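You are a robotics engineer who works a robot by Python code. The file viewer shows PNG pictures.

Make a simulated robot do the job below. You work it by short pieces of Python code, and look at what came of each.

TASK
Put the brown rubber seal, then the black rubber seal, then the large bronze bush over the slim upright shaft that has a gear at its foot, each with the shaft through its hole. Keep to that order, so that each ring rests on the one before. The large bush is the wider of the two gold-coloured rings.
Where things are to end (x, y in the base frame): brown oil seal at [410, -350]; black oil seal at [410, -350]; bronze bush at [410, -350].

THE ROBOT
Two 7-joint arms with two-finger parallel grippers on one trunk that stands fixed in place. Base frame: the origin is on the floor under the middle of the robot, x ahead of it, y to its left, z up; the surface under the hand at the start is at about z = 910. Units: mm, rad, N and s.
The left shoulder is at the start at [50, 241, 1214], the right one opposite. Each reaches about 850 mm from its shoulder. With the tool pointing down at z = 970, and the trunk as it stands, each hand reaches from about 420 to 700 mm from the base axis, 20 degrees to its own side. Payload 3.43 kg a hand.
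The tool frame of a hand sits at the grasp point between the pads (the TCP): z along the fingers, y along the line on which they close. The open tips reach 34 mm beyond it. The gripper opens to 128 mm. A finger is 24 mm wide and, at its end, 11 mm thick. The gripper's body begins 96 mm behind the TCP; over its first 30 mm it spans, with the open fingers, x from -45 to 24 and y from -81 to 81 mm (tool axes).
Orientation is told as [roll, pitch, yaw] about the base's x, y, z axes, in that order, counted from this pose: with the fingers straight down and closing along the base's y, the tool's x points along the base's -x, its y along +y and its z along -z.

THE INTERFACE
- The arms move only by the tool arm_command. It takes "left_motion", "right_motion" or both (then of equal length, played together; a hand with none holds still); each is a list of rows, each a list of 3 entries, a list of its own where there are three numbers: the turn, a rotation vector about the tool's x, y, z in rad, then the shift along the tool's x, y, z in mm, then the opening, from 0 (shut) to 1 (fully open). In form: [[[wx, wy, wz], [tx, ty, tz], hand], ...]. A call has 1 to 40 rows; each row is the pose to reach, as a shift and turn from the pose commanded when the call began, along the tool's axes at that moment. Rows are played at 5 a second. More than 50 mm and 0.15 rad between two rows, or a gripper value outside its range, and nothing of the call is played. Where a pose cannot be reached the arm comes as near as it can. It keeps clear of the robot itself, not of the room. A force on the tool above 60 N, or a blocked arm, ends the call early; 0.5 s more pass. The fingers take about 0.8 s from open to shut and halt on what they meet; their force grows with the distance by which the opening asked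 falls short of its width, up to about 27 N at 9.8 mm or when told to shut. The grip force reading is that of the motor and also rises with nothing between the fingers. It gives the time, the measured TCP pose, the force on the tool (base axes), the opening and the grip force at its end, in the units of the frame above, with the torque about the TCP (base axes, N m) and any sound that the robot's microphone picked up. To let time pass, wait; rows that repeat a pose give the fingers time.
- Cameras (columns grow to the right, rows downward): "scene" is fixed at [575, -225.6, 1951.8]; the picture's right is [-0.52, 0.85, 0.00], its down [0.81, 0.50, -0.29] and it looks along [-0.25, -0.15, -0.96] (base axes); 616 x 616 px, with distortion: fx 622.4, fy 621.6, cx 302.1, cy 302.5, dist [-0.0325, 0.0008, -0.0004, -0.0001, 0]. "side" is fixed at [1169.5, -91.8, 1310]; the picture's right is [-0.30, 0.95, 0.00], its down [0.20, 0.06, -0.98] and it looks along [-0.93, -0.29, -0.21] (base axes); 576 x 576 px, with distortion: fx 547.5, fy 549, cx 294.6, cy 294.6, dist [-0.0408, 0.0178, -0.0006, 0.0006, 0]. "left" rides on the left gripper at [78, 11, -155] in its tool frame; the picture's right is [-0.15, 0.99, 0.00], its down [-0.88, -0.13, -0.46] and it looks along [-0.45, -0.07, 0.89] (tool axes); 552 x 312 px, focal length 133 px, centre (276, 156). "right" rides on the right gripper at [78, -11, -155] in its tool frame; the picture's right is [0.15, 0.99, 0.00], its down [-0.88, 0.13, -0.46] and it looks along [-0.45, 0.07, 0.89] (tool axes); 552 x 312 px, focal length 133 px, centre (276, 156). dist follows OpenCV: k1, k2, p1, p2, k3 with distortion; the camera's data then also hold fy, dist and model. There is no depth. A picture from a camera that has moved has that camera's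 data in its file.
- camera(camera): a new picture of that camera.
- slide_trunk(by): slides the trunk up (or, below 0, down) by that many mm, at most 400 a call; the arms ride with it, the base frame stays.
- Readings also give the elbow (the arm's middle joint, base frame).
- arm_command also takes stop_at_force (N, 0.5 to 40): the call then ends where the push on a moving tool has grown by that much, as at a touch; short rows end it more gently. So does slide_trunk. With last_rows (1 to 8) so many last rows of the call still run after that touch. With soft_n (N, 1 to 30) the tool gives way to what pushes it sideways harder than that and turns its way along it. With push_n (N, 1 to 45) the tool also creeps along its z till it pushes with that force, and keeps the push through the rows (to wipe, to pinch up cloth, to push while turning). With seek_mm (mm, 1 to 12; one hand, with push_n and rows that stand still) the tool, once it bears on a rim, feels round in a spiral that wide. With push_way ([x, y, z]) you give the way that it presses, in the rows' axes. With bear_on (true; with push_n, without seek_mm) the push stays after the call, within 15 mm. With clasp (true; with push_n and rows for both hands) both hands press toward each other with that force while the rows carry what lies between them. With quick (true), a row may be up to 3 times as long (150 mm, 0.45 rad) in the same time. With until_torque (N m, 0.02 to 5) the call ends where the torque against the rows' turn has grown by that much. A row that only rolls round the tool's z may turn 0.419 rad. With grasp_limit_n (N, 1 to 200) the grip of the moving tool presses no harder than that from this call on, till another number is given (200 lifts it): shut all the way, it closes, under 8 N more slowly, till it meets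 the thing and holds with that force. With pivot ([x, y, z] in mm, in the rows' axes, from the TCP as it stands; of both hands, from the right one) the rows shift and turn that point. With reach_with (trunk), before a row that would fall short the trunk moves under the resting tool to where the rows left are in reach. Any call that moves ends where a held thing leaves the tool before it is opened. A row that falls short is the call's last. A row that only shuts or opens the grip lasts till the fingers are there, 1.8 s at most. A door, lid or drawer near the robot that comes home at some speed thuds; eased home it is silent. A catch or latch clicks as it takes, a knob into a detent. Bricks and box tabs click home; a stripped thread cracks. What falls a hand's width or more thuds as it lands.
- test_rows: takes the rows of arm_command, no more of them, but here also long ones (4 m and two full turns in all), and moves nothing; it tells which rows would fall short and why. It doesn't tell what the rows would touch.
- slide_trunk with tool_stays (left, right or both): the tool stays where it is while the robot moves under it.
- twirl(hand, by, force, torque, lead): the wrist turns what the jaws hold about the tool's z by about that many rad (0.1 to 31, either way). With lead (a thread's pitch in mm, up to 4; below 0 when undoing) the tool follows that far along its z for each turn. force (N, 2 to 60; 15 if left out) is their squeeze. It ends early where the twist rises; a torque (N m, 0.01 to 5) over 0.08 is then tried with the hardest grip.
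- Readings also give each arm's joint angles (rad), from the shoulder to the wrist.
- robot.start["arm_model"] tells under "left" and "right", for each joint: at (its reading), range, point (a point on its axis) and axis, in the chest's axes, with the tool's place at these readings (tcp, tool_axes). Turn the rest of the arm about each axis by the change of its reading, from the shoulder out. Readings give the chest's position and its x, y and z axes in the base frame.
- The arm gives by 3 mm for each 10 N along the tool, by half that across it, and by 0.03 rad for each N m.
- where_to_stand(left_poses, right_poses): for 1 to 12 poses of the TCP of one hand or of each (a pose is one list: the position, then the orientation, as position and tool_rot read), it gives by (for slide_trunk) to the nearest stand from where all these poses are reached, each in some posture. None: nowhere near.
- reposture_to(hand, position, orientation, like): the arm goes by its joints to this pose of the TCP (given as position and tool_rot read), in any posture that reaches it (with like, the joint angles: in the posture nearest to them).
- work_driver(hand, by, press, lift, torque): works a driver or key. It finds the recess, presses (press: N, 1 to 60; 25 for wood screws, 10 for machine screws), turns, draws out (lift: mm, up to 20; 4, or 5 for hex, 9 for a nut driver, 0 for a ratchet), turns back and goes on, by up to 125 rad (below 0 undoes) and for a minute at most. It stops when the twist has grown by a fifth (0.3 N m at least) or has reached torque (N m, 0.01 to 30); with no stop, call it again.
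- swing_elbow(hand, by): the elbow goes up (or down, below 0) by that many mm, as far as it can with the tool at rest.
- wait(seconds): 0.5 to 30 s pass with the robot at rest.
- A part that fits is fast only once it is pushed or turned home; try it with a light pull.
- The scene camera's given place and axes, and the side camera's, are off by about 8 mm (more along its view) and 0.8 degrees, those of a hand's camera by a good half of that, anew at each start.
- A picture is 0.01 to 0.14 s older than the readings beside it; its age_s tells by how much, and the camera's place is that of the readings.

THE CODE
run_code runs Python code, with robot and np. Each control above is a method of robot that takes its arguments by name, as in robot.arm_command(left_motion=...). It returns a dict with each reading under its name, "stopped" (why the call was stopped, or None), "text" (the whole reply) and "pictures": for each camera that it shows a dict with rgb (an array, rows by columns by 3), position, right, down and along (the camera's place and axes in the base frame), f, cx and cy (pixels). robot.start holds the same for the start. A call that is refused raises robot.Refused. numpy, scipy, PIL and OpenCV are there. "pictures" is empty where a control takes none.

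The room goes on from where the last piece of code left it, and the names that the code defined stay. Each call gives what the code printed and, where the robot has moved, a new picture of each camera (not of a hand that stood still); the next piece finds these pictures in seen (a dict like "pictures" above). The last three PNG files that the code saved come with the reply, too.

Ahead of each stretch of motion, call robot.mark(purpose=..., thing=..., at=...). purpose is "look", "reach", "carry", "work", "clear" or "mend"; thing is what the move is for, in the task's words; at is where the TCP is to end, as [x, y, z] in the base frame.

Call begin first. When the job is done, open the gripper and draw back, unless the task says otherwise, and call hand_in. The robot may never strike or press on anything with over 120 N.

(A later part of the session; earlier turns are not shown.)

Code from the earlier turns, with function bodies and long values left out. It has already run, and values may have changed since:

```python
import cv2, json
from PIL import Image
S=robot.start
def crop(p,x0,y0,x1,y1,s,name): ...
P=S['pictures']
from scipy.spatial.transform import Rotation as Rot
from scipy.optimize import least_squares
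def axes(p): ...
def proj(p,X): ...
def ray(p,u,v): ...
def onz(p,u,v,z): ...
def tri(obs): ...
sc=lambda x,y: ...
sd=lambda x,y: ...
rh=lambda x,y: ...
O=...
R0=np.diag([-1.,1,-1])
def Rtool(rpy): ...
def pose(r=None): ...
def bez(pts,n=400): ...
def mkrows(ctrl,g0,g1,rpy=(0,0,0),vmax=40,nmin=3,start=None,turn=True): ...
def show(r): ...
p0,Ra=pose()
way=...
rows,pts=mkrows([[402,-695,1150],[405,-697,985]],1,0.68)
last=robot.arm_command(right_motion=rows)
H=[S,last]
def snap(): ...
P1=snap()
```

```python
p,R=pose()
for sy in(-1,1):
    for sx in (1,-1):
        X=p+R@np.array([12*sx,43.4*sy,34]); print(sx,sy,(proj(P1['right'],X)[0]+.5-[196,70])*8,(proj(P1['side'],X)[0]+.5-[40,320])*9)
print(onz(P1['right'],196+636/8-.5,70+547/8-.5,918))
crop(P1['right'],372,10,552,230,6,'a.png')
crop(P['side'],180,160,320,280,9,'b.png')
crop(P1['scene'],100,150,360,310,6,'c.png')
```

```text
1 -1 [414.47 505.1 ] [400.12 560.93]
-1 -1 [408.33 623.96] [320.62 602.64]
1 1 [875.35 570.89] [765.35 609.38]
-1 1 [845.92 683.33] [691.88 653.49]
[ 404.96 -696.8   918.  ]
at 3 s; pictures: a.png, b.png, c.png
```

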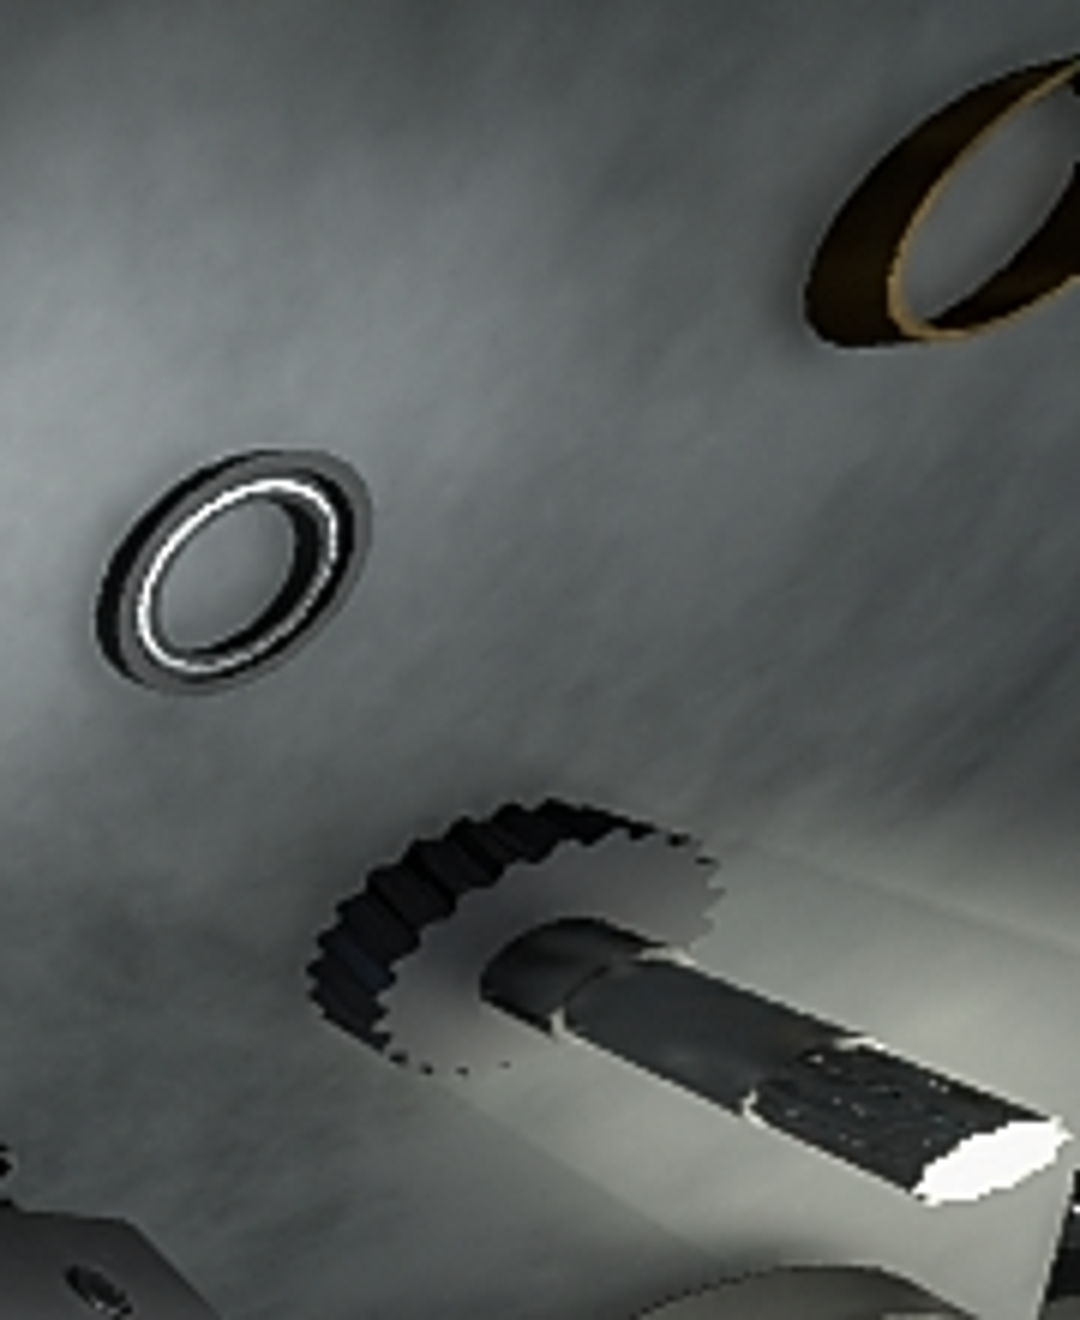

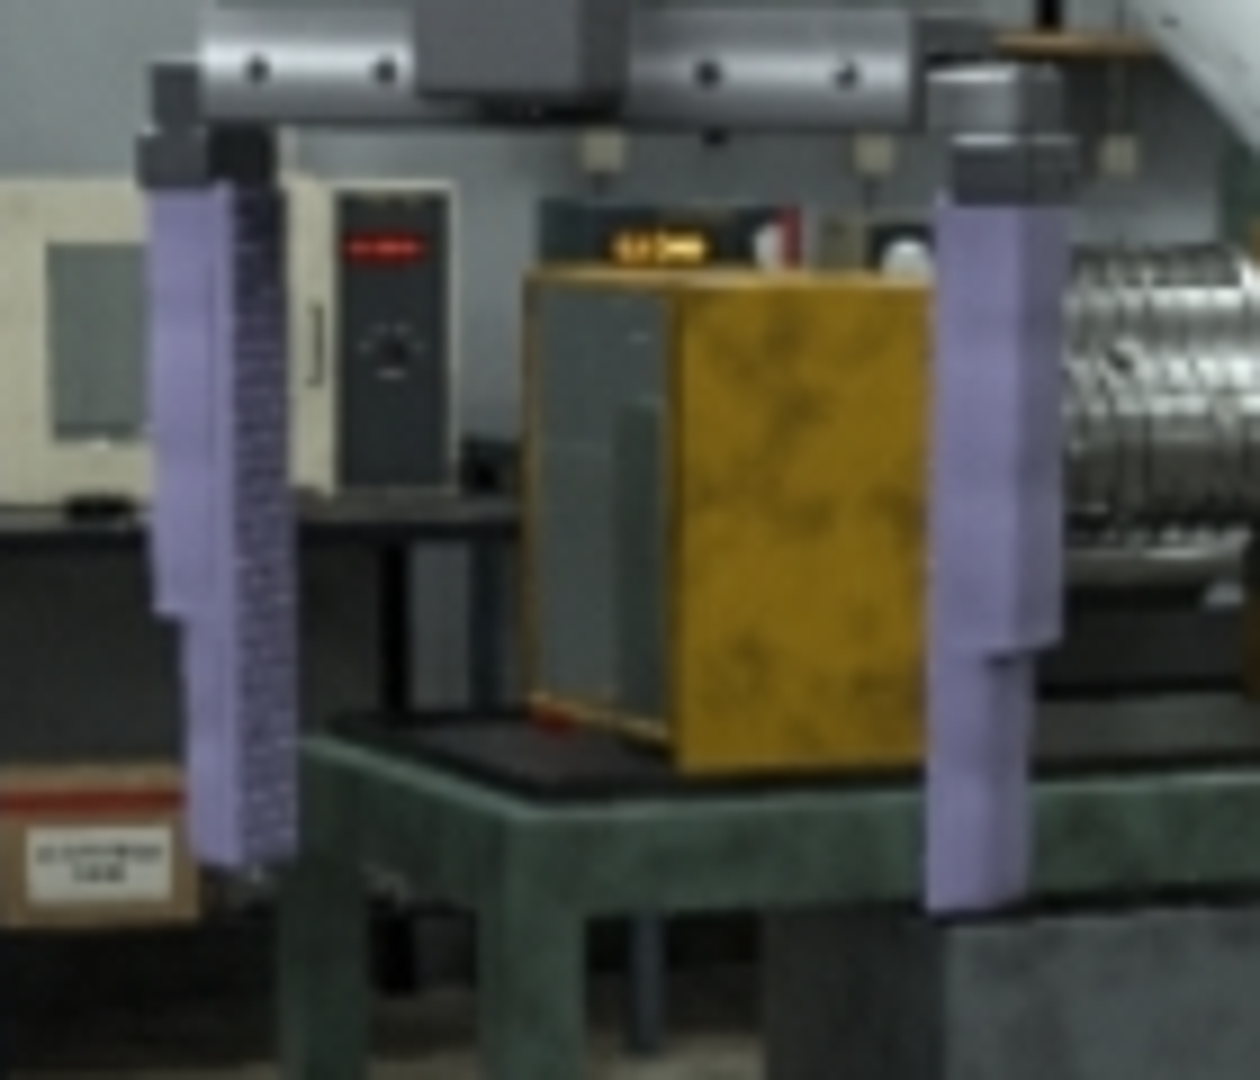

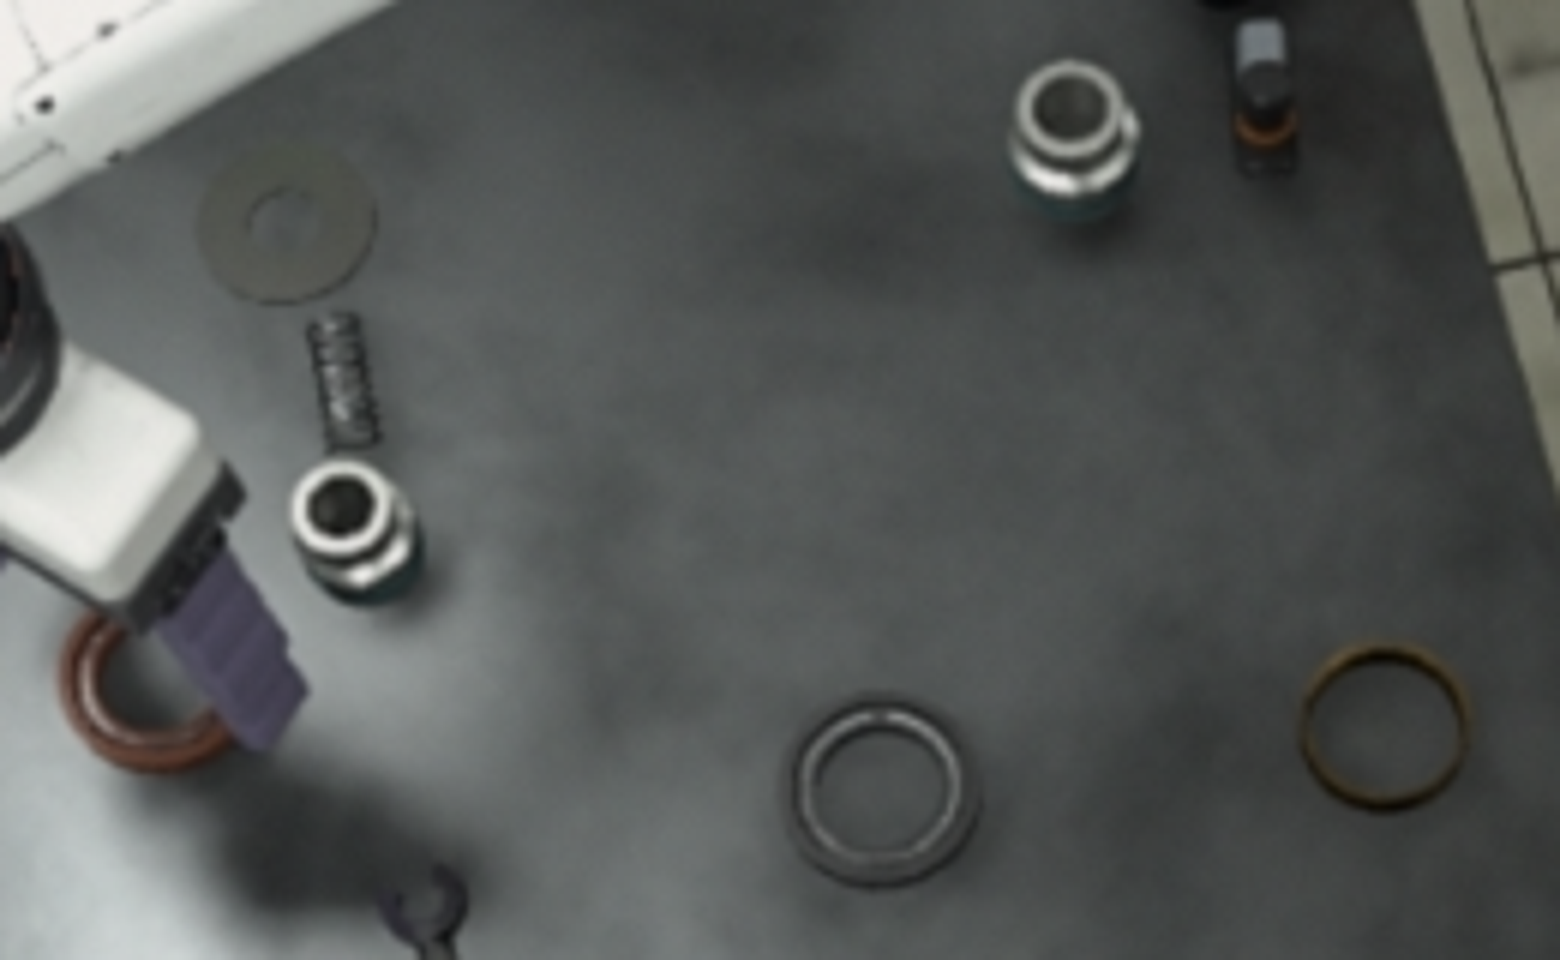

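```python
def C(x0,y0,s): return lambda x,y:(x0+x/s,y0+y/s)
OBS=[] # (camname, pic, landmark or ('tool',reading,xyz), uv, sigma)
def add(cam,pic,c,d,sig=0.5):
    for k,v in d.items(): OBS.append((cam,pic,k,c(*v),sig))
add('scene',P['scene'],C(90,90,4),{'brown':(148,688),'black':(627,767),'bush':(963,721),'top':(791,1053),'gear':(795,1095),'cpl':(267,578),'washer':(230,388)})
add('scene',P['scene'],C(100,150,6),{'cpl2':(1069,108)})
add('side',P['side'],C(60,310,5),{'brown':(188,456),'black':(798,451),'bush':(1185,390),'top':(1089,340),'gear':(1087,573),'cpl':(355,330),'cpl2':(872,193)})
add('right',P['right'],C(140,0,6),{'brown':(309,675),'black':(690,571),'bush':(957,396),'top':(947,833),'gear':(927,782),'cpl':(315,554),'washer':(143,342)})
add('right',P1['right'],C(196,70,8),{'brown':(636,549),'cpl':(857,265)})
add('right',P1['right'],C(372,10,6),{'black':(240,578),'top':(990,1163),'gear':(552,963)},0.8)
add('left',P['left'],C(80,60,8),{'brown':(216,704),'black':(510,470),'bush':(637,188),'top':(765,696),'gear':(885,624),'cpl':(92,581)},0.7)
FO=[]
def addf(cam,pic,r,c,d,sig=0.7):
    for k,v in d.items(): FO.append((cam,pic,r,k,c(*v),sig))
# key: (sx, sy, outer)
addf('right',P1['right'],H[1],C(196,70,8),{(1,-1,0):(408,514),(-1,-1,0):(407,612),(1,1,0):(895,586),(-1,1,0):(865,692)})
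addf('right',P['right'],H[0],C(140,0,6),{(1,-1,0):(558,794),(-1,-1,0):(559,876),(1,1,0):(1088,870),(-1,1,0):(1060,948)})
addf('side',P1['side'],H[1],C(40,320,9),{(1,-1,0):(373,524),(-1,-1,0):(303,563),(-1,1,0):(676,615)})
addf('side',P['side'],H[0],C(180,160,9),{(1,-1,0):(297,858),(-1,-1,0):(243,869),(-1,1,0):(926,911)})
addf('scene',P1['scene'],H[1],C(100,150,6),{(1,1,1):(309,690),(-1,1,1):(266,755)})
CAMS=['scene','side','right','left']
def corr(pic,d):
    q=dict(pic);A=axes(pic)
    q['position']=pic['position']+d[:3]@A
    B=Rot.from_rotvec(d[3:]).as_matrix().T@A
    q['right'],q['down'],q['along']=B;return q
def BA(verbose=True):
    global CAL,LM
    names=sorted({o[2] for o in OBS})
    X0=[tri([(o[1],*o[3]) for o in OBS if o[2]==n])[0] for n in names]
    x0=np.r_[np.zeros(24),11,34,0,np.ravel(X0)]
    def res(x):
        cal={c:x[6*i:6*i+6] for i,c in enumerate(CAMS)};w,L,dg=x[24:27];X=dict(zip(names,x[27:].reshape(-1,3)));r=[]
        for cam,pic,k,uv,s in OBS: r+=list((proj(corr(pic,cal[cam]),X[k])[0]-uv)/s)
        for cam,pic,rd,k,uv,s in FO:
            p,R=pose(rd);Y=p+R@np.array([k[0]*w,k[1]*(rd['right_finger_gap']/2+dg+11*k[2]),L])
            r+=list((proj(corr(pic,cal[cam]),Y)[0]-uv)/s)
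        for c in CAMS:
            f=1 if c in('scene','side') else .55
            r+=list(cal[c][:3]/(np.array([5,5,8])*f))+list(cal[c][3:]/(0.009*f))
        r+=[(w-11.5)/1,(L-34)/.5,dg/.7]
        return np.array(r)
    o=least_squares(res,x0,loss='soft_l1',f_scale=1.5,x_scale='jac')
    sd_=np.sqrt(np.diag(np.linalg.inv(o.jac.T@o.jac)))
    CAL={c:o.x[6*i:6*i+6] for i,c in enumerate(CAMS)};LM=dict(zip(names,o.x[27:].reshape(-1,3)))
    for c in CAMS: print(c,CAL[c][:3],np.degrees(CAL[c][3:]))
    print(o.x[24:27],'rms',np.sqrt(np.mean(o.fun**2)),np.abs(o.fun).max())
    for n,s in zip(names,sd_[27:].reshape(-1,3)): print(n,LM[n],s)
    return o
o=BA()
```

```text
scene [-0.63 -0.5  -2.32] [ 0.09 -0.01  0.12]
side [ 3.38 -1.14 -4.  ] [-0.05 -0.07 -0.9 ]
right [-2.04 -1.76  5.42] [-0.14 -0.01 -0.15]
left [-0.72  0.97 -0.71] [ 0.02  0.03 -0.16]
[10.81 33.97  0.56] rms 0.5508207967305525 1.9306102688338862
black [ 324.47 -495.54  915.4 ] [0.95 0.8  1.23]
brown [ 406.19 -697.64  916.9 ] [0.72 0.71 1.16]
bush [ 230.78 -378.12  920.65] [1.31 1.03 1.71]
cpl [ 341.63 -670.08  945.75] [0.67 0.63 1.15]
cpl2 [ 119.2  -557.26  945.97] [1.9  1.48 2.2 ]
gear [ 412.7  -352.62  930.74] [1.18 0.91 1.28]
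top [ 412.75 -353.2  1008.37] [1.01 0.84 1.11]
washer [ 265.55 -752.93  916.59] [1.77 3.88 6.74]
at 3 s; pictures: none, as the robot has not moved
```

```python
rows,pts=mkrows([[406.2,-697.6,965],[406.2,-697.6,945.3]],0.68,0.68,vmax=12,turn=False)
last=robot.arm_command(right_motion=rows,stop_at_force=4); show(last); H.append(last)
P2=snap()
crop(P2['right'],216,100,336,200,10,'a.png')
crop(P2['side'],50,350,150,430,11,'b.png')
```

```text
{'stopped': None, 't': 5.4, 'right_position': [405.7, -698.7, 946.2], 'right_tool_rot': [0.005, 0.0, -0.004], 'right_wrist_force': [1.7, -0.5, 0.0], 'right_moment': [-0.04, 0.0, 0.0], 'right_finger_gap': 86.8, 'right_grasp_force': 0.0, 'right_joint angles': [-1.061, 2.016, 0.337, 0.763, 2.309, -1.25, -0.62], 'right_elbow': [181.2, -514.7, 1265.9], "right joints allow a turn about the tool's z of": [3.665, -2.443], 'chest position': [-0.3, -0.2, 1213.5]}
at 5 s; pictures: scene, right, side, a.png, b.png
```

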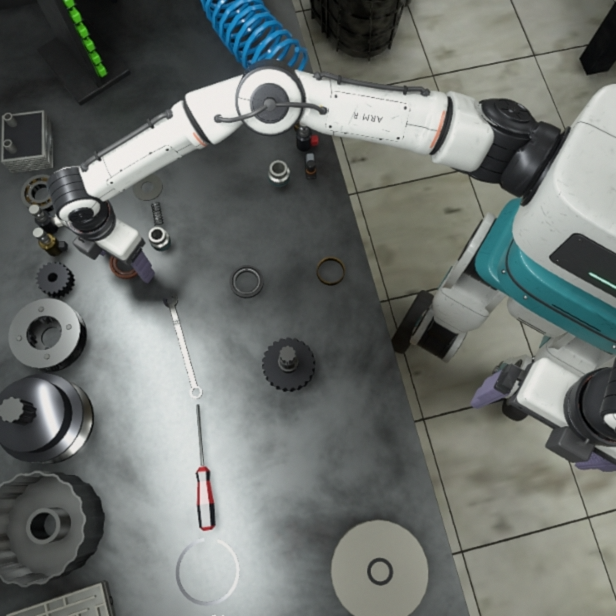

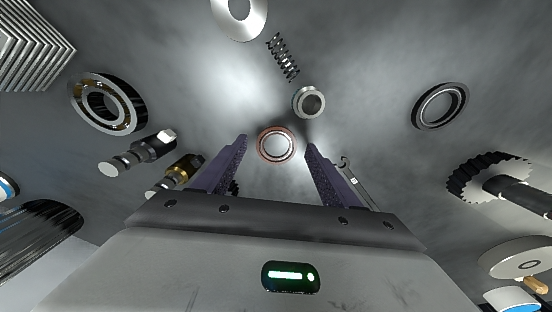

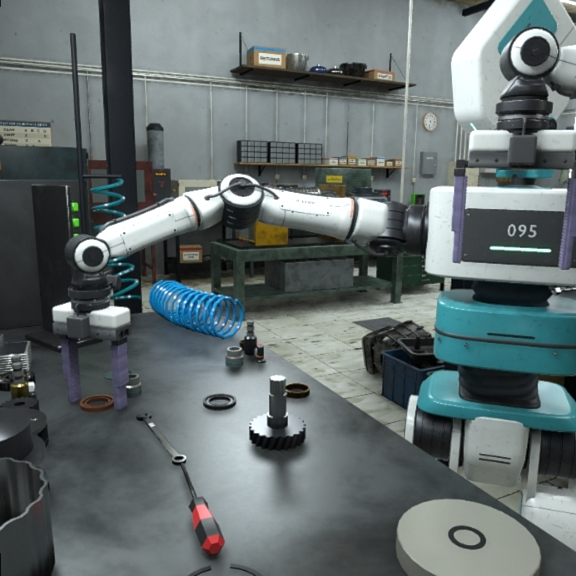

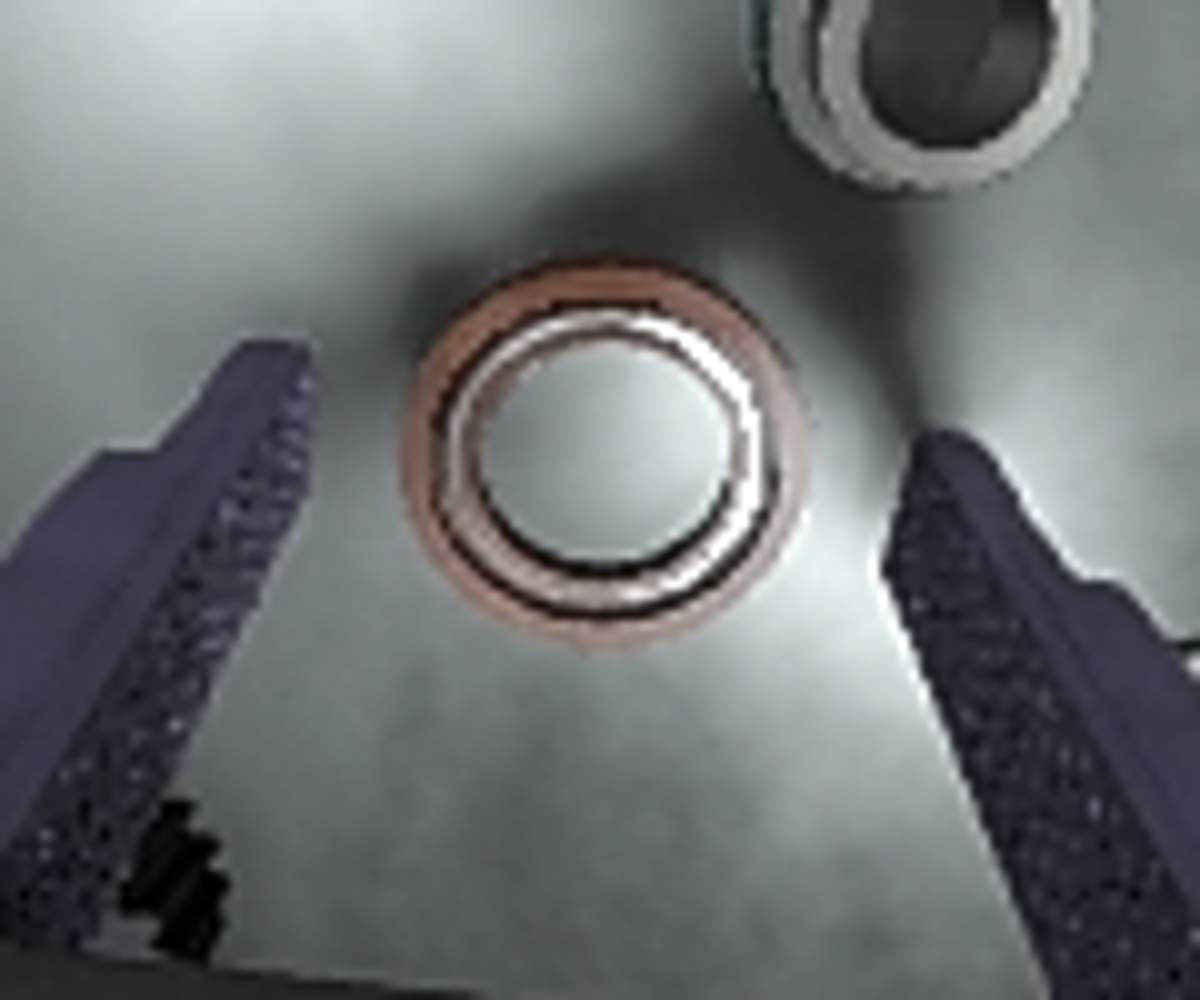

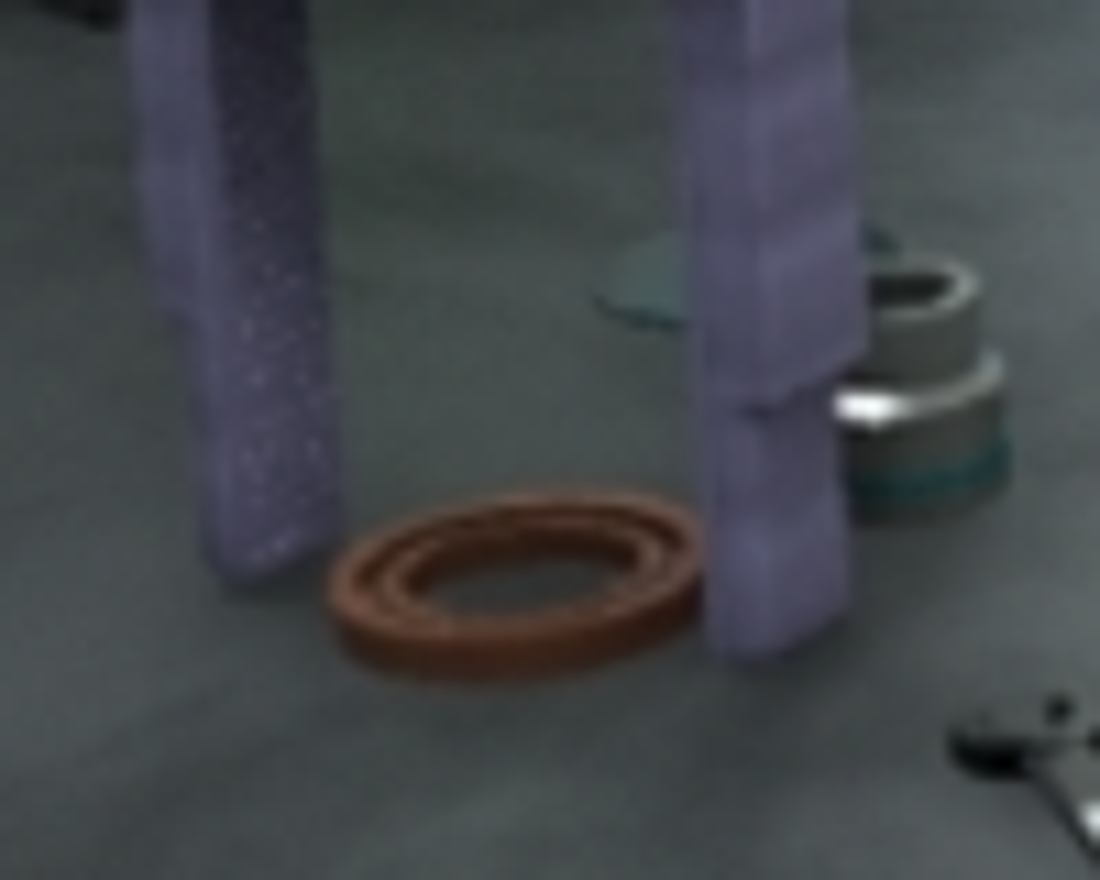

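```python
add('right',P2['right'],C(216,100,10),{'brown':(605,459)})
last=robot.arm_command(right_motion=[[[0,0,0],[0,0.5,0.8],0]],grasp_limit_n=15); show(last); H.append(last)
P3=snap()
crop(P3['right'],216,100,336,200,10,'a.png')
crop(P3['side'],50,350,150,430,11,'b.png')
```

```text
{'stopped': None, 't': 7.3, 'right_position': [405.7, -697.6, 945.7], 'right_tool_rot': [0.005, 0.0, -0.004], 'right_wrist_force': [0.3, 0.2, -0.1], 'right_moment': [0.01, -0.03, -0.03], 'right_finger_gap': 56.8, 'right_grasp_force': 13.2, 'right_joint angles': [-1.063, 2.014, 0.337, 0.763, 2.307, -1.248, -0.621], 'right_elbow': [181.2, -514.7, 1265.9], "right joints allow a turn about the tool's z of": [3.665, -2.443], 'chest position': [-0.3, -0.2, 1213.5]}
at 7 s; pictures: scene, right, side, a.png, b.png
```

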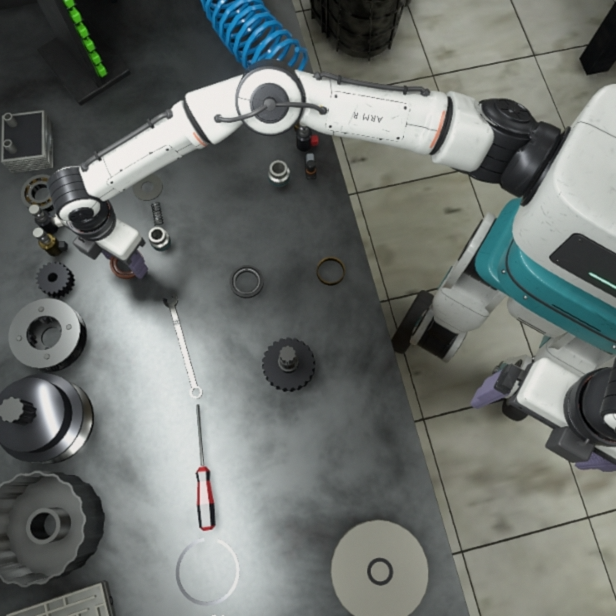

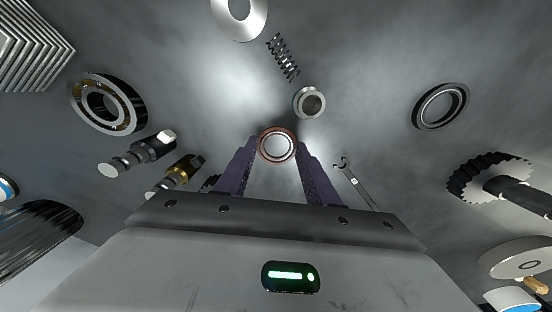

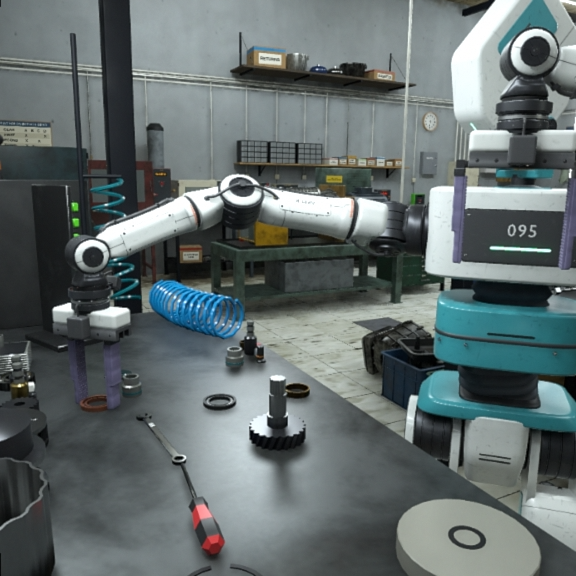

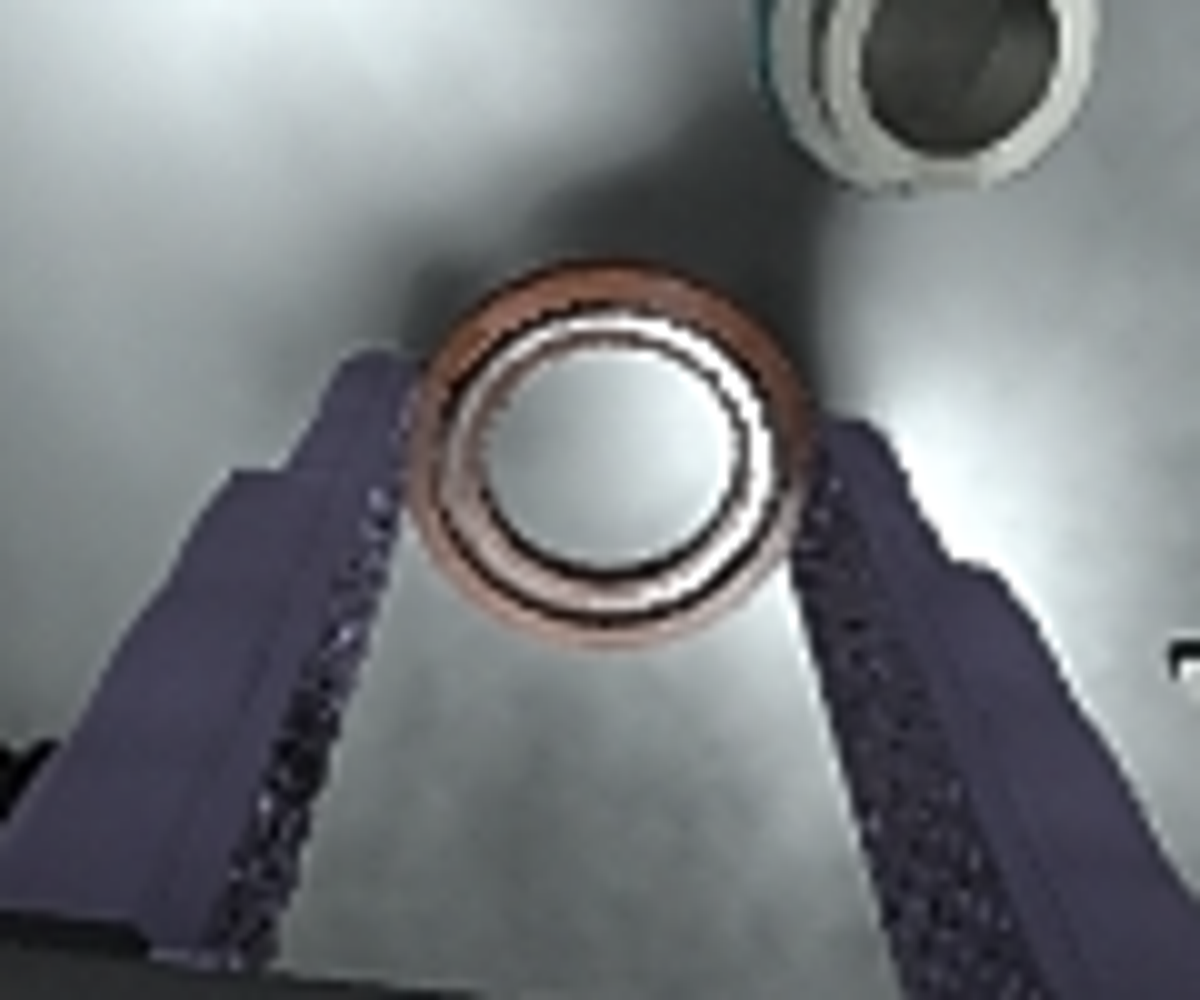

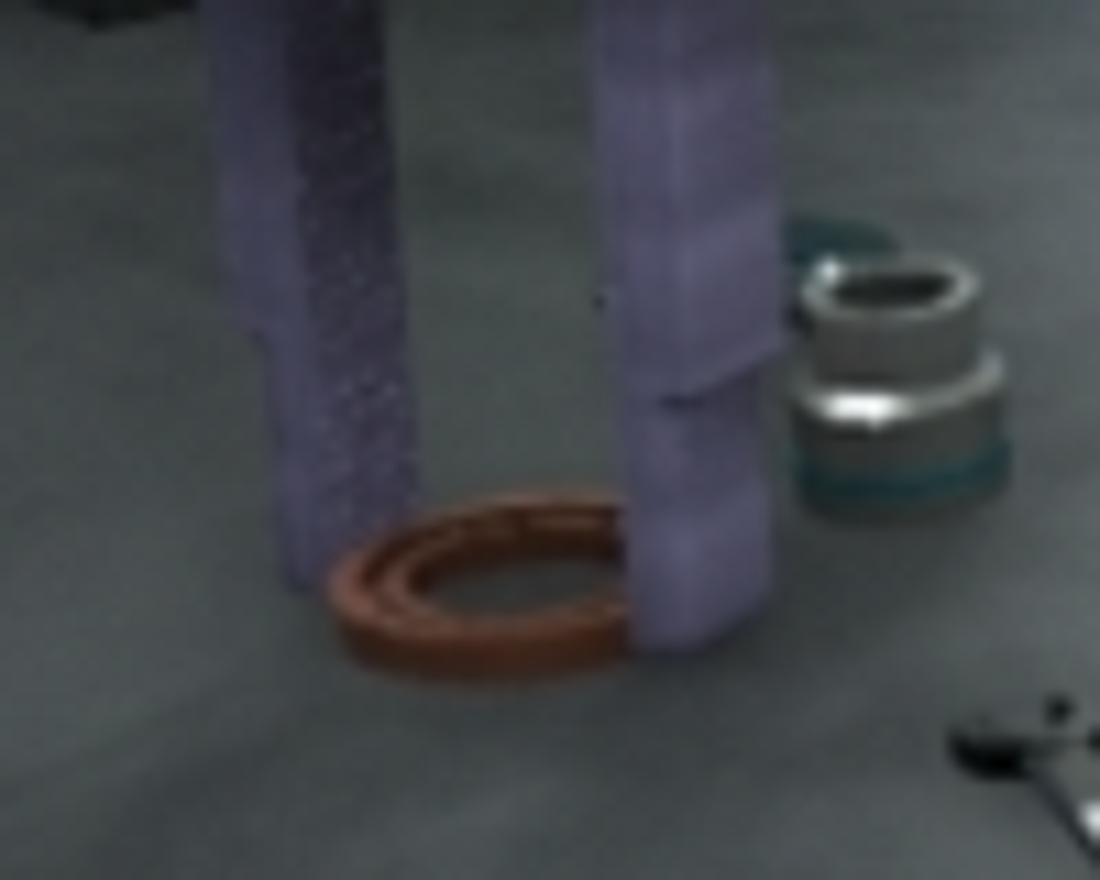

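```python
robot.mark(purpose='carry',thing='brown rubber seal',at=[412.5,-353,967])
rows,pts=mkrows([[406,-697,1075],[412.5,-380,1110],[412.5,-353,1056]],0,0,vmax=40)
print(pts)
last=robot.arm_command(right_motion=rows); show(last); H.append(last)
P4=snap()
crop(P4['right'],226,100,326,180,12,'a.png')
crop(P4['side'],235,335,325,455,9,'b.png')
```

```text
[[ 405.71 -697.44  950.29]
 [ 405.78 -695.53  963.11]
 [ 405.97 -688.4   981.92]
 [ 406.32 -673.2  1003.11]
 [ 406.83 -649.84 1023.31]
 [ 407.47 -620.11 1040.83]
 [ 408.18 -586.09 1055.13]
 [ 408.92 -549.61 1066.18]
 [ 409.67 -512.31 1074.03]
 [ 410.39 -475.69 1078.75]
 [ 411.05 -441.21 1080.42]
 [ 411.62 -410.31 1079.07]
 [ 412.07 -384.54 1074.76]
 [ 412.37 -365.68 1067.77]
 [ 412.49 -355.52 1059.83]
 [ 412.5  -353.   1056.  ]]
{'stopped': None, 't': 11.0, 'right_position': [409.8, -352.3, 1053.8], 'right_tool_rot': [-0.005, 0.001, 0.002], 'right_wrist_force': [1.2, 0.6, -0.3], 'right_moment': [0.0, 0.01, 0.01], 'right_finger_gap': 56.6, 'right_grasp_force': 13.1, 'right_joint angles': [-0.429, 2.306, 0.293, 1.909, 2.152, -1.168, 0.485], 'right_elbow': [154.8, -468.5, 1397.7], "right joints allow a turn about the tool's z of": [2.618, -3.665], 'chest position': [-0.3, -0.2, 1213.9]}
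at 11 s; pictures: scene, right, side, a.png, b.png
```

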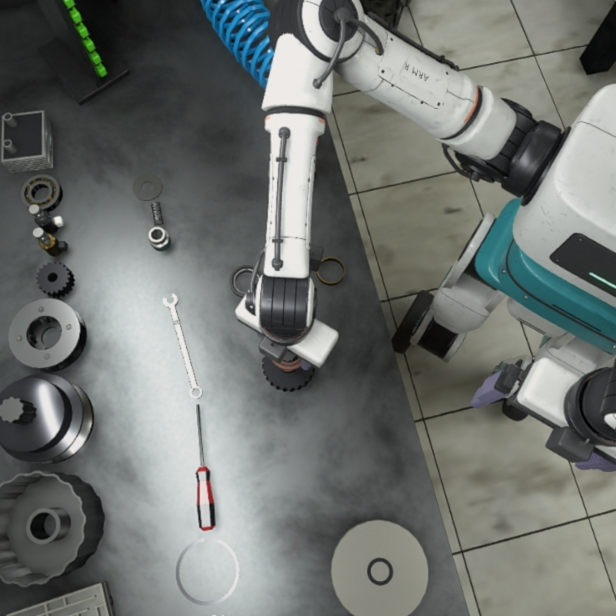

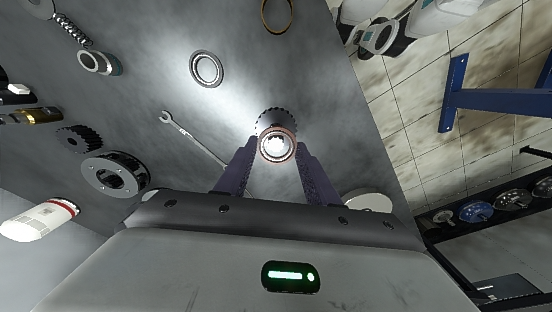

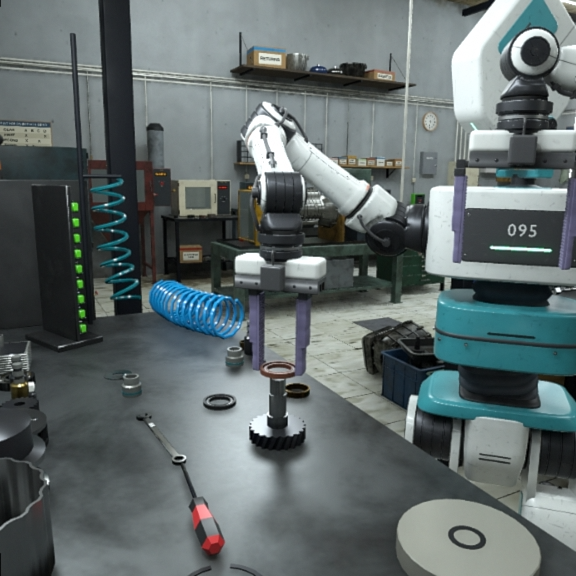

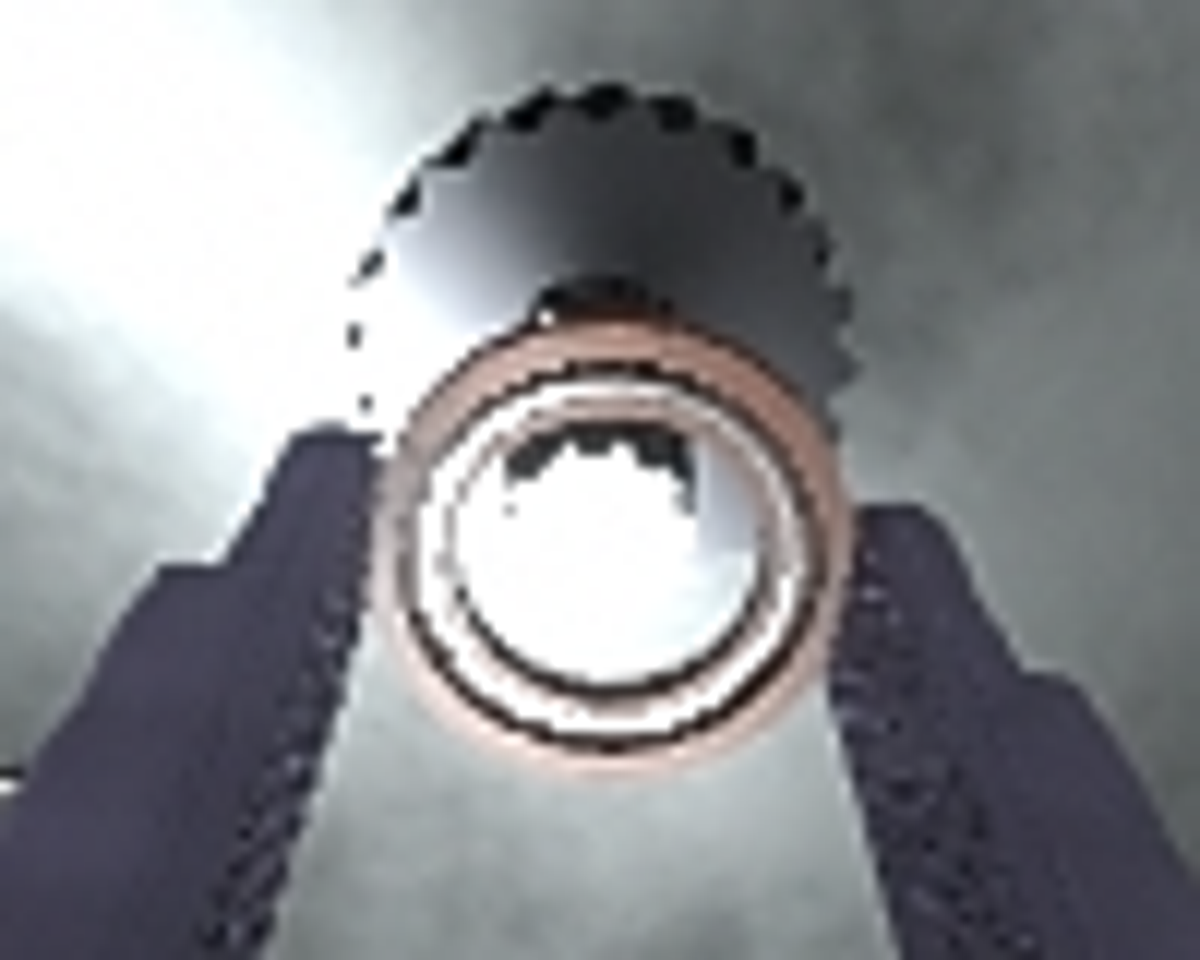

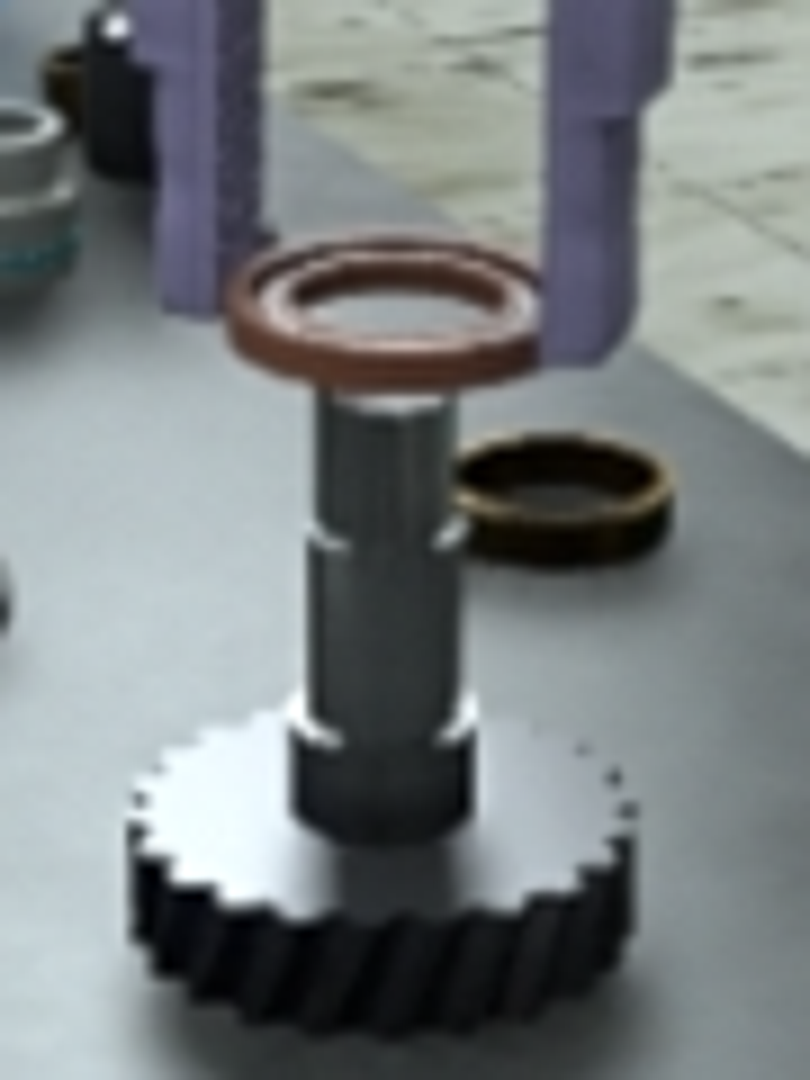

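```python
add('right',P4['right'],C(226,100,12),{'top':(599,538),'gear':(602,350)},0.6)
addf('side',P4['side'],last,C(235,335,9),{(-1,1,0):(543,364),(-1,-1,1):(163,313)})
o=BA()
cr=corr(P4['right'],CAL['right']); cs=corr(P4['side'],CAL['side'])
p,R=pose(); zt=p[2]-28.7
print('ring',onz(cr,*C(226,100,12)(611,553),zt),tri([(cr,*C(226,100,12)(611,553)),(cs,*C(235,335,9)(398,296))]), 'tool pt',p+R@[0,0,28.7])
print('top',onz(cr,*C(226,100,12)(599,538),LM['top'][2]))
from PIL import ImageDraw
def overlay(pic,cam,box,s,circs,name):
    x0,y0,x1,y1=box
    im=Image.fromarray(np.asarray(pic['rgb']).astype(np.uint8)).crop(box); im=im.resize((im.width*s,im.height*s),Image.BICUBIC)
    d=ImageDraw.Draw(im); q=corr(pic,CAL[cam]); a=np.linspace(0,2*np.pi,49)
    for c,r,col in circs:
        uv=(proj(q,np.array(c)+r*np.stack([np.cos(a),np.sin(a),0*a],1))-[x0,y0])*s
        for u,v in uv: d.ellipse([u-1.5,v-1.5,u+1.5,v+1.5],fill=col)
    im.save(name)
T=LM['top']; rc=p+R@[0,0,28.7]
cc=[(T,12.5,'red'),([T[0],T[1],931],16,'lime'),([T[0],T[1],947],16,'lime'),([T[0],T[1],931],44.5,'lime'),(rc,29,'blue'),(rc,18.5,'blue')]
overlay(P4['right'],'right',(226,100,326,180),12,cc,'a.png')
overlay(P4['side'],'side',(235,335,325,455),9,cc,'b.png')
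overlay(P4['right'],'right',(176,0,306,100),10,[(LM['black'],28,'red'),(LM['bush'],25,'red')],'c.png')
```

```text
scene [-0.81  0.12 -1.51] [ 0.13 -0.01  0.13]
side [ 2.41 -2.04 -3.06] [-0.11 -0.03 -0.89]
right [-1.98 -1.65  5.35] [-0.12 -0.03 -0.16]
left [-0.95  1.03 -0.65] [ 0.02  0.02 -0.15]
[10.78 33.98  0.56] rms 0.5826276108243955 1.9963921119118921
black [ 324.45 -495.78  915.49] [0.9  0.75 1.17]
brown [ 405.74 -698.15  916.53] [0.68 0.59 1.1 ]
bush [ 230.75 -378.44  920.56] [1.24 0.96 1.65]
cpl [ 341.59 -670.17  945.87] [0.67 0.62 1.14]
cpl2 [ 119.04 -557.54  945.65] [1.88 1.41 2.22]
gear [ 412.16 -353.22  930.57] [1.02 0.73 1.13]
top [ 412.98 -353.44 1008.55] [0.8  0.63 0.97]
washer [ 265.52 -752.84  917.16] [1.76 3.87 6.69]
ring [ 408.65 -352.28 1025.1 ] (array([ 409.14, -352.38, 1024.07]), [array([-0.1,  0. ]), array([0.1, 0. ])]) tool pt [ 409.77 -352.44 1025.1 ]
top [ 413.65 -353.12 1008.55]
at 11 s; pictures: a.png, b.png, c.png
```

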